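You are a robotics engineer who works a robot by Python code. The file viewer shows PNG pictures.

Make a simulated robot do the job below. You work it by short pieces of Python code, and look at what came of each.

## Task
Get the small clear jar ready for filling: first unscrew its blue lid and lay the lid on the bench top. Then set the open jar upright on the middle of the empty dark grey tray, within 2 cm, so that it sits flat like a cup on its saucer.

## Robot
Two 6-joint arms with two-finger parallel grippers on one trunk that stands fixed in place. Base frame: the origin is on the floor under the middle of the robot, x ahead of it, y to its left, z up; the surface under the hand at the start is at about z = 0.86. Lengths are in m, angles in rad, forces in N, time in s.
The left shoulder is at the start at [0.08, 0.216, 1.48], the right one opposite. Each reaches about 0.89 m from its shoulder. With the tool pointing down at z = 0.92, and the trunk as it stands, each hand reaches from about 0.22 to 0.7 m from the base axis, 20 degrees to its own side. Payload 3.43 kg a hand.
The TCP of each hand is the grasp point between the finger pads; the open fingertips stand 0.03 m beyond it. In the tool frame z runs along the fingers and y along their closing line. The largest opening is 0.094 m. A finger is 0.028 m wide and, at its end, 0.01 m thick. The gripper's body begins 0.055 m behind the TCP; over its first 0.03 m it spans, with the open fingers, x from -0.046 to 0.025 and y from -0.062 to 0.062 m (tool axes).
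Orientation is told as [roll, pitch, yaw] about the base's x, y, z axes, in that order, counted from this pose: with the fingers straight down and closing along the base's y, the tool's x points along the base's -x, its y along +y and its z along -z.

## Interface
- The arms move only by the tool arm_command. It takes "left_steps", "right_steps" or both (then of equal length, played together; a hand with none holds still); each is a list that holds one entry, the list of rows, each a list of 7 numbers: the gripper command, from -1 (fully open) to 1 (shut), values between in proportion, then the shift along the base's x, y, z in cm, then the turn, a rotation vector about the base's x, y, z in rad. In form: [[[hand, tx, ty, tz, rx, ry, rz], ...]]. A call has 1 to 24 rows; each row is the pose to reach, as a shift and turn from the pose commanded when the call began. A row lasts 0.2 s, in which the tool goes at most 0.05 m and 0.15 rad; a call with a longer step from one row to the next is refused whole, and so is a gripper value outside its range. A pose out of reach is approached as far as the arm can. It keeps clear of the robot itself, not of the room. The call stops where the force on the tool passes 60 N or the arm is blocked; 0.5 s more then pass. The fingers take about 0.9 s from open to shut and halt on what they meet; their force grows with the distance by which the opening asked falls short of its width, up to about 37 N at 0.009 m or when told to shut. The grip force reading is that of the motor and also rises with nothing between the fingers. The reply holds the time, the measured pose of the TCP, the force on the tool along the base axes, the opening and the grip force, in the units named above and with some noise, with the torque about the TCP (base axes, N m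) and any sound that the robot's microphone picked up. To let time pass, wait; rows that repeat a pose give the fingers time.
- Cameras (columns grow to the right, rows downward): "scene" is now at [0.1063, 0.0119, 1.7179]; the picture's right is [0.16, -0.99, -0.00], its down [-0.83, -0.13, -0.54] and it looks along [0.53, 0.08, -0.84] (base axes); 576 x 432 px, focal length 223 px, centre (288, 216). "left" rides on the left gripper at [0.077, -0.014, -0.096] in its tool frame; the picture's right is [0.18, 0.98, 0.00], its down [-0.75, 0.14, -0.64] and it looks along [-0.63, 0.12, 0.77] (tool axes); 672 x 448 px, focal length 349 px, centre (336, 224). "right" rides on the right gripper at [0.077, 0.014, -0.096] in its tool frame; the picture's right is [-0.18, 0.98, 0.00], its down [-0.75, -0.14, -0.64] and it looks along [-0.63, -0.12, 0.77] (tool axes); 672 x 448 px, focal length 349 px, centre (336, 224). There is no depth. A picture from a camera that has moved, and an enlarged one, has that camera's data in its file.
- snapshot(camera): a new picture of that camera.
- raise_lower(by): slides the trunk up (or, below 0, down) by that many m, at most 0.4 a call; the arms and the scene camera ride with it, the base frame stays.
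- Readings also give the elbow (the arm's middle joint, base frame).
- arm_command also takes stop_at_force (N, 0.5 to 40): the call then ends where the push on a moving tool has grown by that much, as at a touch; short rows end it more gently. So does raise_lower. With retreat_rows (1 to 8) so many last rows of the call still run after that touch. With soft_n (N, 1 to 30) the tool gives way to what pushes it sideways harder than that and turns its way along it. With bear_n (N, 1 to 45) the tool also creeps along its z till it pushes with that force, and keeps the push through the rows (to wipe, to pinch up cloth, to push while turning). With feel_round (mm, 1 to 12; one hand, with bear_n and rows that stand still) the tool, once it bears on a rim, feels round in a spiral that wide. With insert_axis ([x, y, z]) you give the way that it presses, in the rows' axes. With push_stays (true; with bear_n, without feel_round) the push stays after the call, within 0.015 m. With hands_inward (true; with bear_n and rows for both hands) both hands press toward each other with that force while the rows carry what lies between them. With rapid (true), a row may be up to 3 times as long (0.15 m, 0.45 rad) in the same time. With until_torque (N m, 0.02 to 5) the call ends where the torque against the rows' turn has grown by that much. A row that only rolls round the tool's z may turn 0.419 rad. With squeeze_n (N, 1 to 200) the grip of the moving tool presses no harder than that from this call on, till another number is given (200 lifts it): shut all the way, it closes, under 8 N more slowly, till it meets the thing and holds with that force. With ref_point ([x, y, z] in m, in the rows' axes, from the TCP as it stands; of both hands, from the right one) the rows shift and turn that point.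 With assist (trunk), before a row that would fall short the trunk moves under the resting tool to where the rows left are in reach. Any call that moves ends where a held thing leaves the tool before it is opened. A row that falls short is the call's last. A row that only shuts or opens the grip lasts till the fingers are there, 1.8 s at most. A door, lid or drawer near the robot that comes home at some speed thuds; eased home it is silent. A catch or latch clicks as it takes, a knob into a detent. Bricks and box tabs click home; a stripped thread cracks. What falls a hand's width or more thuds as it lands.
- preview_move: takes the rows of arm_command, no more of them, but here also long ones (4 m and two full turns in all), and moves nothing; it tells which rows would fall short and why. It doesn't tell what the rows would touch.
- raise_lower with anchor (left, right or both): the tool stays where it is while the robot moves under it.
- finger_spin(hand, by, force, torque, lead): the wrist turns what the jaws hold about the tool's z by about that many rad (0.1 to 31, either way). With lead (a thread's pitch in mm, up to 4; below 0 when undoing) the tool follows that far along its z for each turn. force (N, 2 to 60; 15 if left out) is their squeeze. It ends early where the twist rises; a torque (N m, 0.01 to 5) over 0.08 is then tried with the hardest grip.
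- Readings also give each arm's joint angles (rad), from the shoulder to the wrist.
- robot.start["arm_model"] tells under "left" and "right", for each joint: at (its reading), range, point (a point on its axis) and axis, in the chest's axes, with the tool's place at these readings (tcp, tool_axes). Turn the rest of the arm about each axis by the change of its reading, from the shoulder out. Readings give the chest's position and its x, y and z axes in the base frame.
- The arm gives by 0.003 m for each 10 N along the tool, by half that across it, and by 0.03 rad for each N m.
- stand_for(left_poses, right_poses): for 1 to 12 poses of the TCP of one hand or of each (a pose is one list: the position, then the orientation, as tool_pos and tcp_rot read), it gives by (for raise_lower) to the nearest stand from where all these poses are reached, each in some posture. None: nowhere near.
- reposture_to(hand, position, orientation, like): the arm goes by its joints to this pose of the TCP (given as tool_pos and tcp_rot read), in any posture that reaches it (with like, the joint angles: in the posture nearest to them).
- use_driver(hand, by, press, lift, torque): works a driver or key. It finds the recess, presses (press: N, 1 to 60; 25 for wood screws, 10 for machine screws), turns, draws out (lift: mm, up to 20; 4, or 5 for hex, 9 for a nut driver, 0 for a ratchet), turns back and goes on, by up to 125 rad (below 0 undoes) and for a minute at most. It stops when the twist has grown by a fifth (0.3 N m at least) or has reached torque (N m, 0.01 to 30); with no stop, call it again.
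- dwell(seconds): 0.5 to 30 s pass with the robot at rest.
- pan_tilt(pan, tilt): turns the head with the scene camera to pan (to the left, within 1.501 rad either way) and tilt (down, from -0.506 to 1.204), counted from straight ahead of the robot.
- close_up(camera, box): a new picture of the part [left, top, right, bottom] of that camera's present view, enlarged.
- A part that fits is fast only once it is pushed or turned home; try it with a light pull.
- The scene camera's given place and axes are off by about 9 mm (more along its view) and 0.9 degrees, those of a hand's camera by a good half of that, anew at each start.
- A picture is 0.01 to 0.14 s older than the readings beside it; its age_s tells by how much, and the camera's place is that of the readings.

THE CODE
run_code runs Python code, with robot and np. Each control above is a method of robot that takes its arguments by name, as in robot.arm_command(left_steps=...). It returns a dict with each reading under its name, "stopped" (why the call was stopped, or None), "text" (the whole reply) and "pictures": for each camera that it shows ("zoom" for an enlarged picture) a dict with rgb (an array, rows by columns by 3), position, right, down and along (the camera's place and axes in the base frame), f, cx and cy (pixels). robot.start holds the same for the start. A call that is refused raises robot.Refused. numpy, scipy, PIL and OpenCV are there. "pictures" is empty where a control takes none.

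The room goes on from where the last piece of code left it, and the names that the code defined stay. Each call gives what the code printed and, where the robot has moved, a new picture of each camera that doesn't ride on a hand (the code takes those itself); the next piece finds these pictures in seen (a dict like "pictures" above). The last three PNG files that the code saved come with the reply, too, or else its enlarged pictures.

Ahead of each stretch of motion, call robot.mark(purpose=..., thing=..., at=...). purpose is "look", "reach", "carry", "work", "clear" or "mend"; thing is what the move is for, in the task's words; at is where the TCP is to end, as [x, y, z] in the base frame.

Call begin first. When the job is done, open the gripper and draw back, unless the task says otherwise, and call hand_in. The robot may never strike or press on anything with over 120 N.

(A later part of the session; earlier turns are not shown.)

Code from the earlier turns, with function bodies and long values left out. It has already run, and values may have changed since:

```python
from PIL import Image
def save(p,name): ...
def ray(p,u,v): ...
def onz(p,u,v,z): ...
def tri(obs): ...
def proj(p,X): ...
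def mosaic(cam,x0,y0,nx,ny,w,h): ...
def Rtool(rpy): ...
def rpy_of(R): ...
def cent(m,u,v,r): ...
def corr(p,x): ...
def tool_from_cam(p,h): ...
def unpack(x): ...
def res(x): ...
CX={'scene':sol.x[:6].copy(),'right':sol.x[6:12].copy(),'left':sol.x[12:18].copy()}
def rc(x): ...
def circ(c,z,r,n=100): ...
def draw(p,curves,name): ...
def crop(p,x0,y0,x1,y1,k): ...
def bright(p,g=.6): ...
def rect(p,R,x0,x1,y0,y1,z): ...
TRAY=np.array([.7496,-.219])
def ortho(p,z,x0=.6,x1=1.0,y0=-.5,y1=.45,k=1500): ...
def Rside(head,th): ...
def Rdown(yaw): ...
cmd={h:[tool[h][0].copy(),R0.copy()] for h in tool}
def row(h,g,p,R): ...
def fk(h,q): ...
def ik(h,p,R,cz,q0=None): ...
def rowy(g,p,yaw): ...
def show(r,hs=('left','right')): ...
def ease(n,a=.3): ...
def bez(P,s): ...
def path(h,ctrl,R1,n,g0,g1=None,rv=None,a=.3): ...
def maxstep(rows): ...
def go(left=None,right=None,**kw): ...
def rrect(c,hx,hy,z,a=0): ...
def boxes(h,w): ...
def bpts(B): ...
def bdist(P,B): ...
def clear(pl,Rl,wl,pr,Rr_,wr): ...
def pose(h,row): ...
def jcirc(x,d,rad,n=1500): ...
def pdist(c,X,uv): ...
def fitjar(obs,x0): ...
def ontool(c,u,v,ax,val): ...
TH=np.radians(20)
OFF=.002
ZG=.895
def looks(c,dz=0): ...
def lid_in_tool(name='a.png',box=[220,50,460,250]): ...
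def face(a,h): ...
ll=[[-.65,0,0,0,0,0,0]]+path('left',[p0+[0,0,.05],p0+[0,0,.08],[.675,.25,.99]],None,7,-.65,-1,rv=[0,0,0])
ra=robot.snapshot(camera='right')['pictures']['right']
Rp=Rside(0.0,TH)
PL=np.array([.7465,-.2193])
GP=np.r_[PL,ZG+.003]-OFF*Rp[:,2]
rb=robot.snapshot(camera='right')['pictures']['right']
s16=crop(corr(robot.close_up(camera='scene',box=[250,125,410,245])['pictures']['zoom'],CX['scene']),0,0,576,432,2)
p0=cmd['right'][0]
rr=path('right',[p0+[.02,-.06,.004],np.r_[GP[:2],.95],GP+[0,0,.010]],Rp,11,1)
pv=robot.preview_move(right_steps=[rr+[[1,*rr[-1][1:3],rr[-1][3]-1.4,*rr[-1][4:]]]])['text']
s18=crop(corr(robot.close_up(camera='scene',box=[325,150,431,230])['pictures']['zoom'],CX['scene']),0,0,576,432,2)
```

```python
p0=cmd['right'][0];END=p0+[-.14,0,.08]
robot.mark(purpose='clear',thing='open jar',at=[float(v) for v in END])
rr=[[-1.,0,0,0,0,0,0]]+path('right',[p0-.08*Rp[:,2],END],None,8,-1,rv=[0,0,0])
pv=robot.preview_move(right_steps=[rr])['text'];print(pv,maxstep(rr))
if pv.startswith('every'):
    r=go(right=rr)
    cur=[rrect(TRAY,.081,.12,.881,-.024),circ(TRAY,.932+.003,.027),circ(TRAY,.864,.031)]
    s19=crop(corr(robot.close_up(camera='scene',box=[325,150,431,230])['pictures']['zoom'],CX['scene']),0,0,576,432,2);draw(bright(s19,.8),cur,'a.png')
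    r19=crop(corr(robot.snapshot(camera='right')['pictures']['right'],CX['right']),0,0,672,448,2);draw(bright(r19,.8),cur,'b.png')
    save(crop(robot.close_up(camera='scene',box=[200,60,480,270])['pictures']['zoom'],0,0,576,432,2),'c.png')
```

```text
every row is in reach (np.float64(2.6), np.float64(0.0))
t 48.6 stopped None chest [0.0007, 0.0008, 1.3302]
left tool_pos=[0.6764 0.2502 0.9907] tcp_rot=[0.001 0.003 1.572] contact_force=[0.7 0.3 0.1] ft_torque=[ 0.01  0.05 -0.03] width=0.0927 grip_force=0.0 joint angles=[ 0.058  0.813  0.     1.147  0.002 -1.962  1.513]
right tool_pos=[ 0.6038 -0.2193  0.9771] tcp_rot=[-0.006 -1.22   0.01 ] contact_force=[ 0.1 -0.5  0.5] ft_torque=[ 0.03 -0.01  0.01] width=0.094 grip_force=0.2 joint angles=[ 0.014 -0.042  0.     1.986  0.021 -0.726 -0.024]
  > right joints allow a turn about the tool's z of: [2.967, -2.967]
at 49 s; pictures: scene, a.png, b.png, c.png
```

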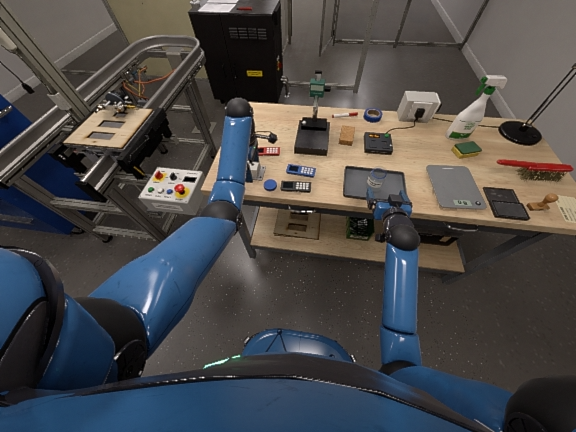

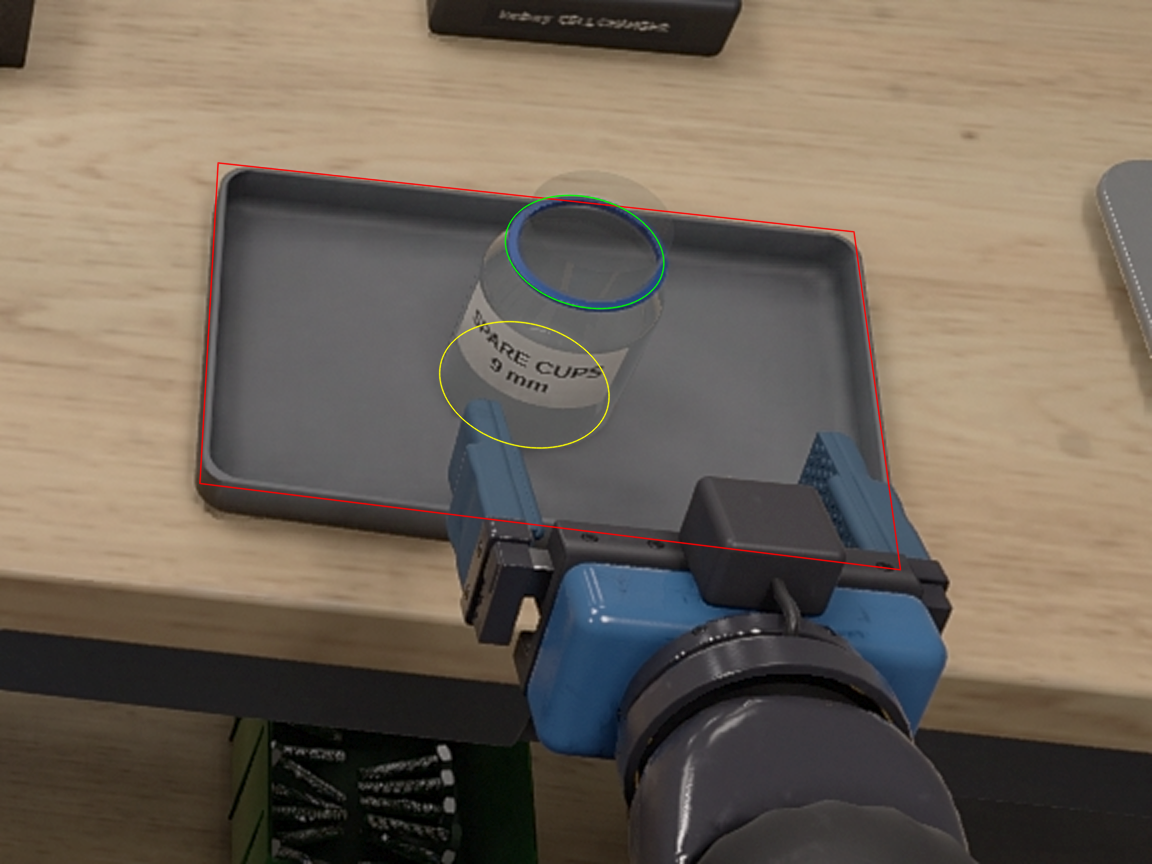

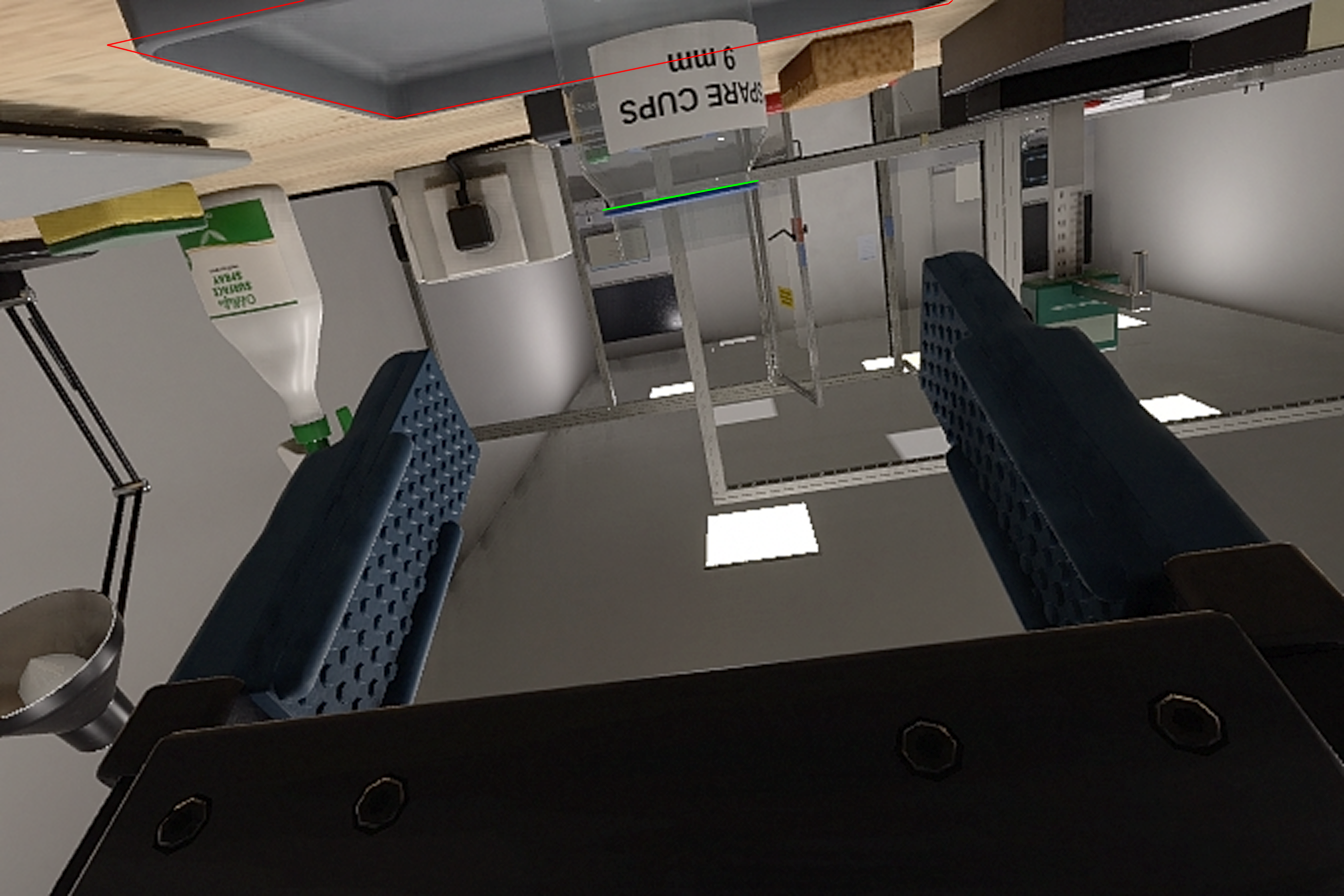

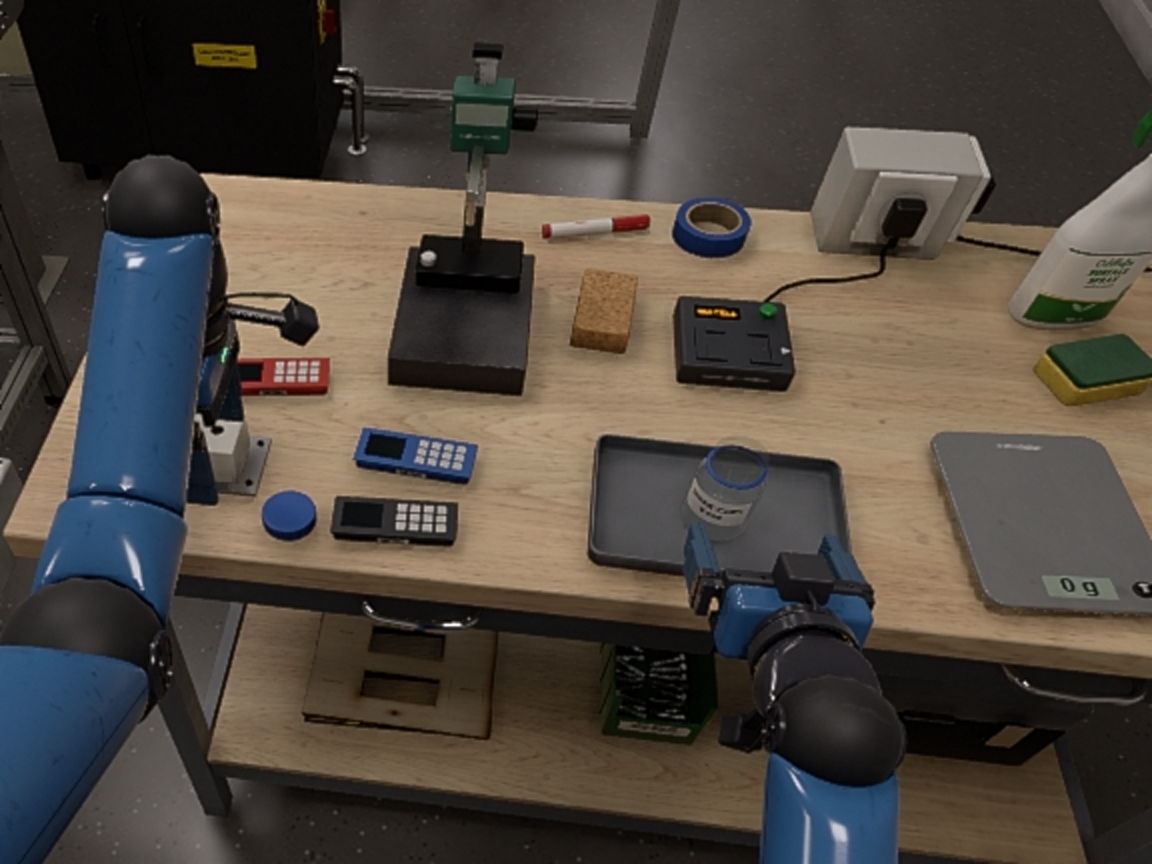

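Request:
hand_in()

```text
Handed in.
```

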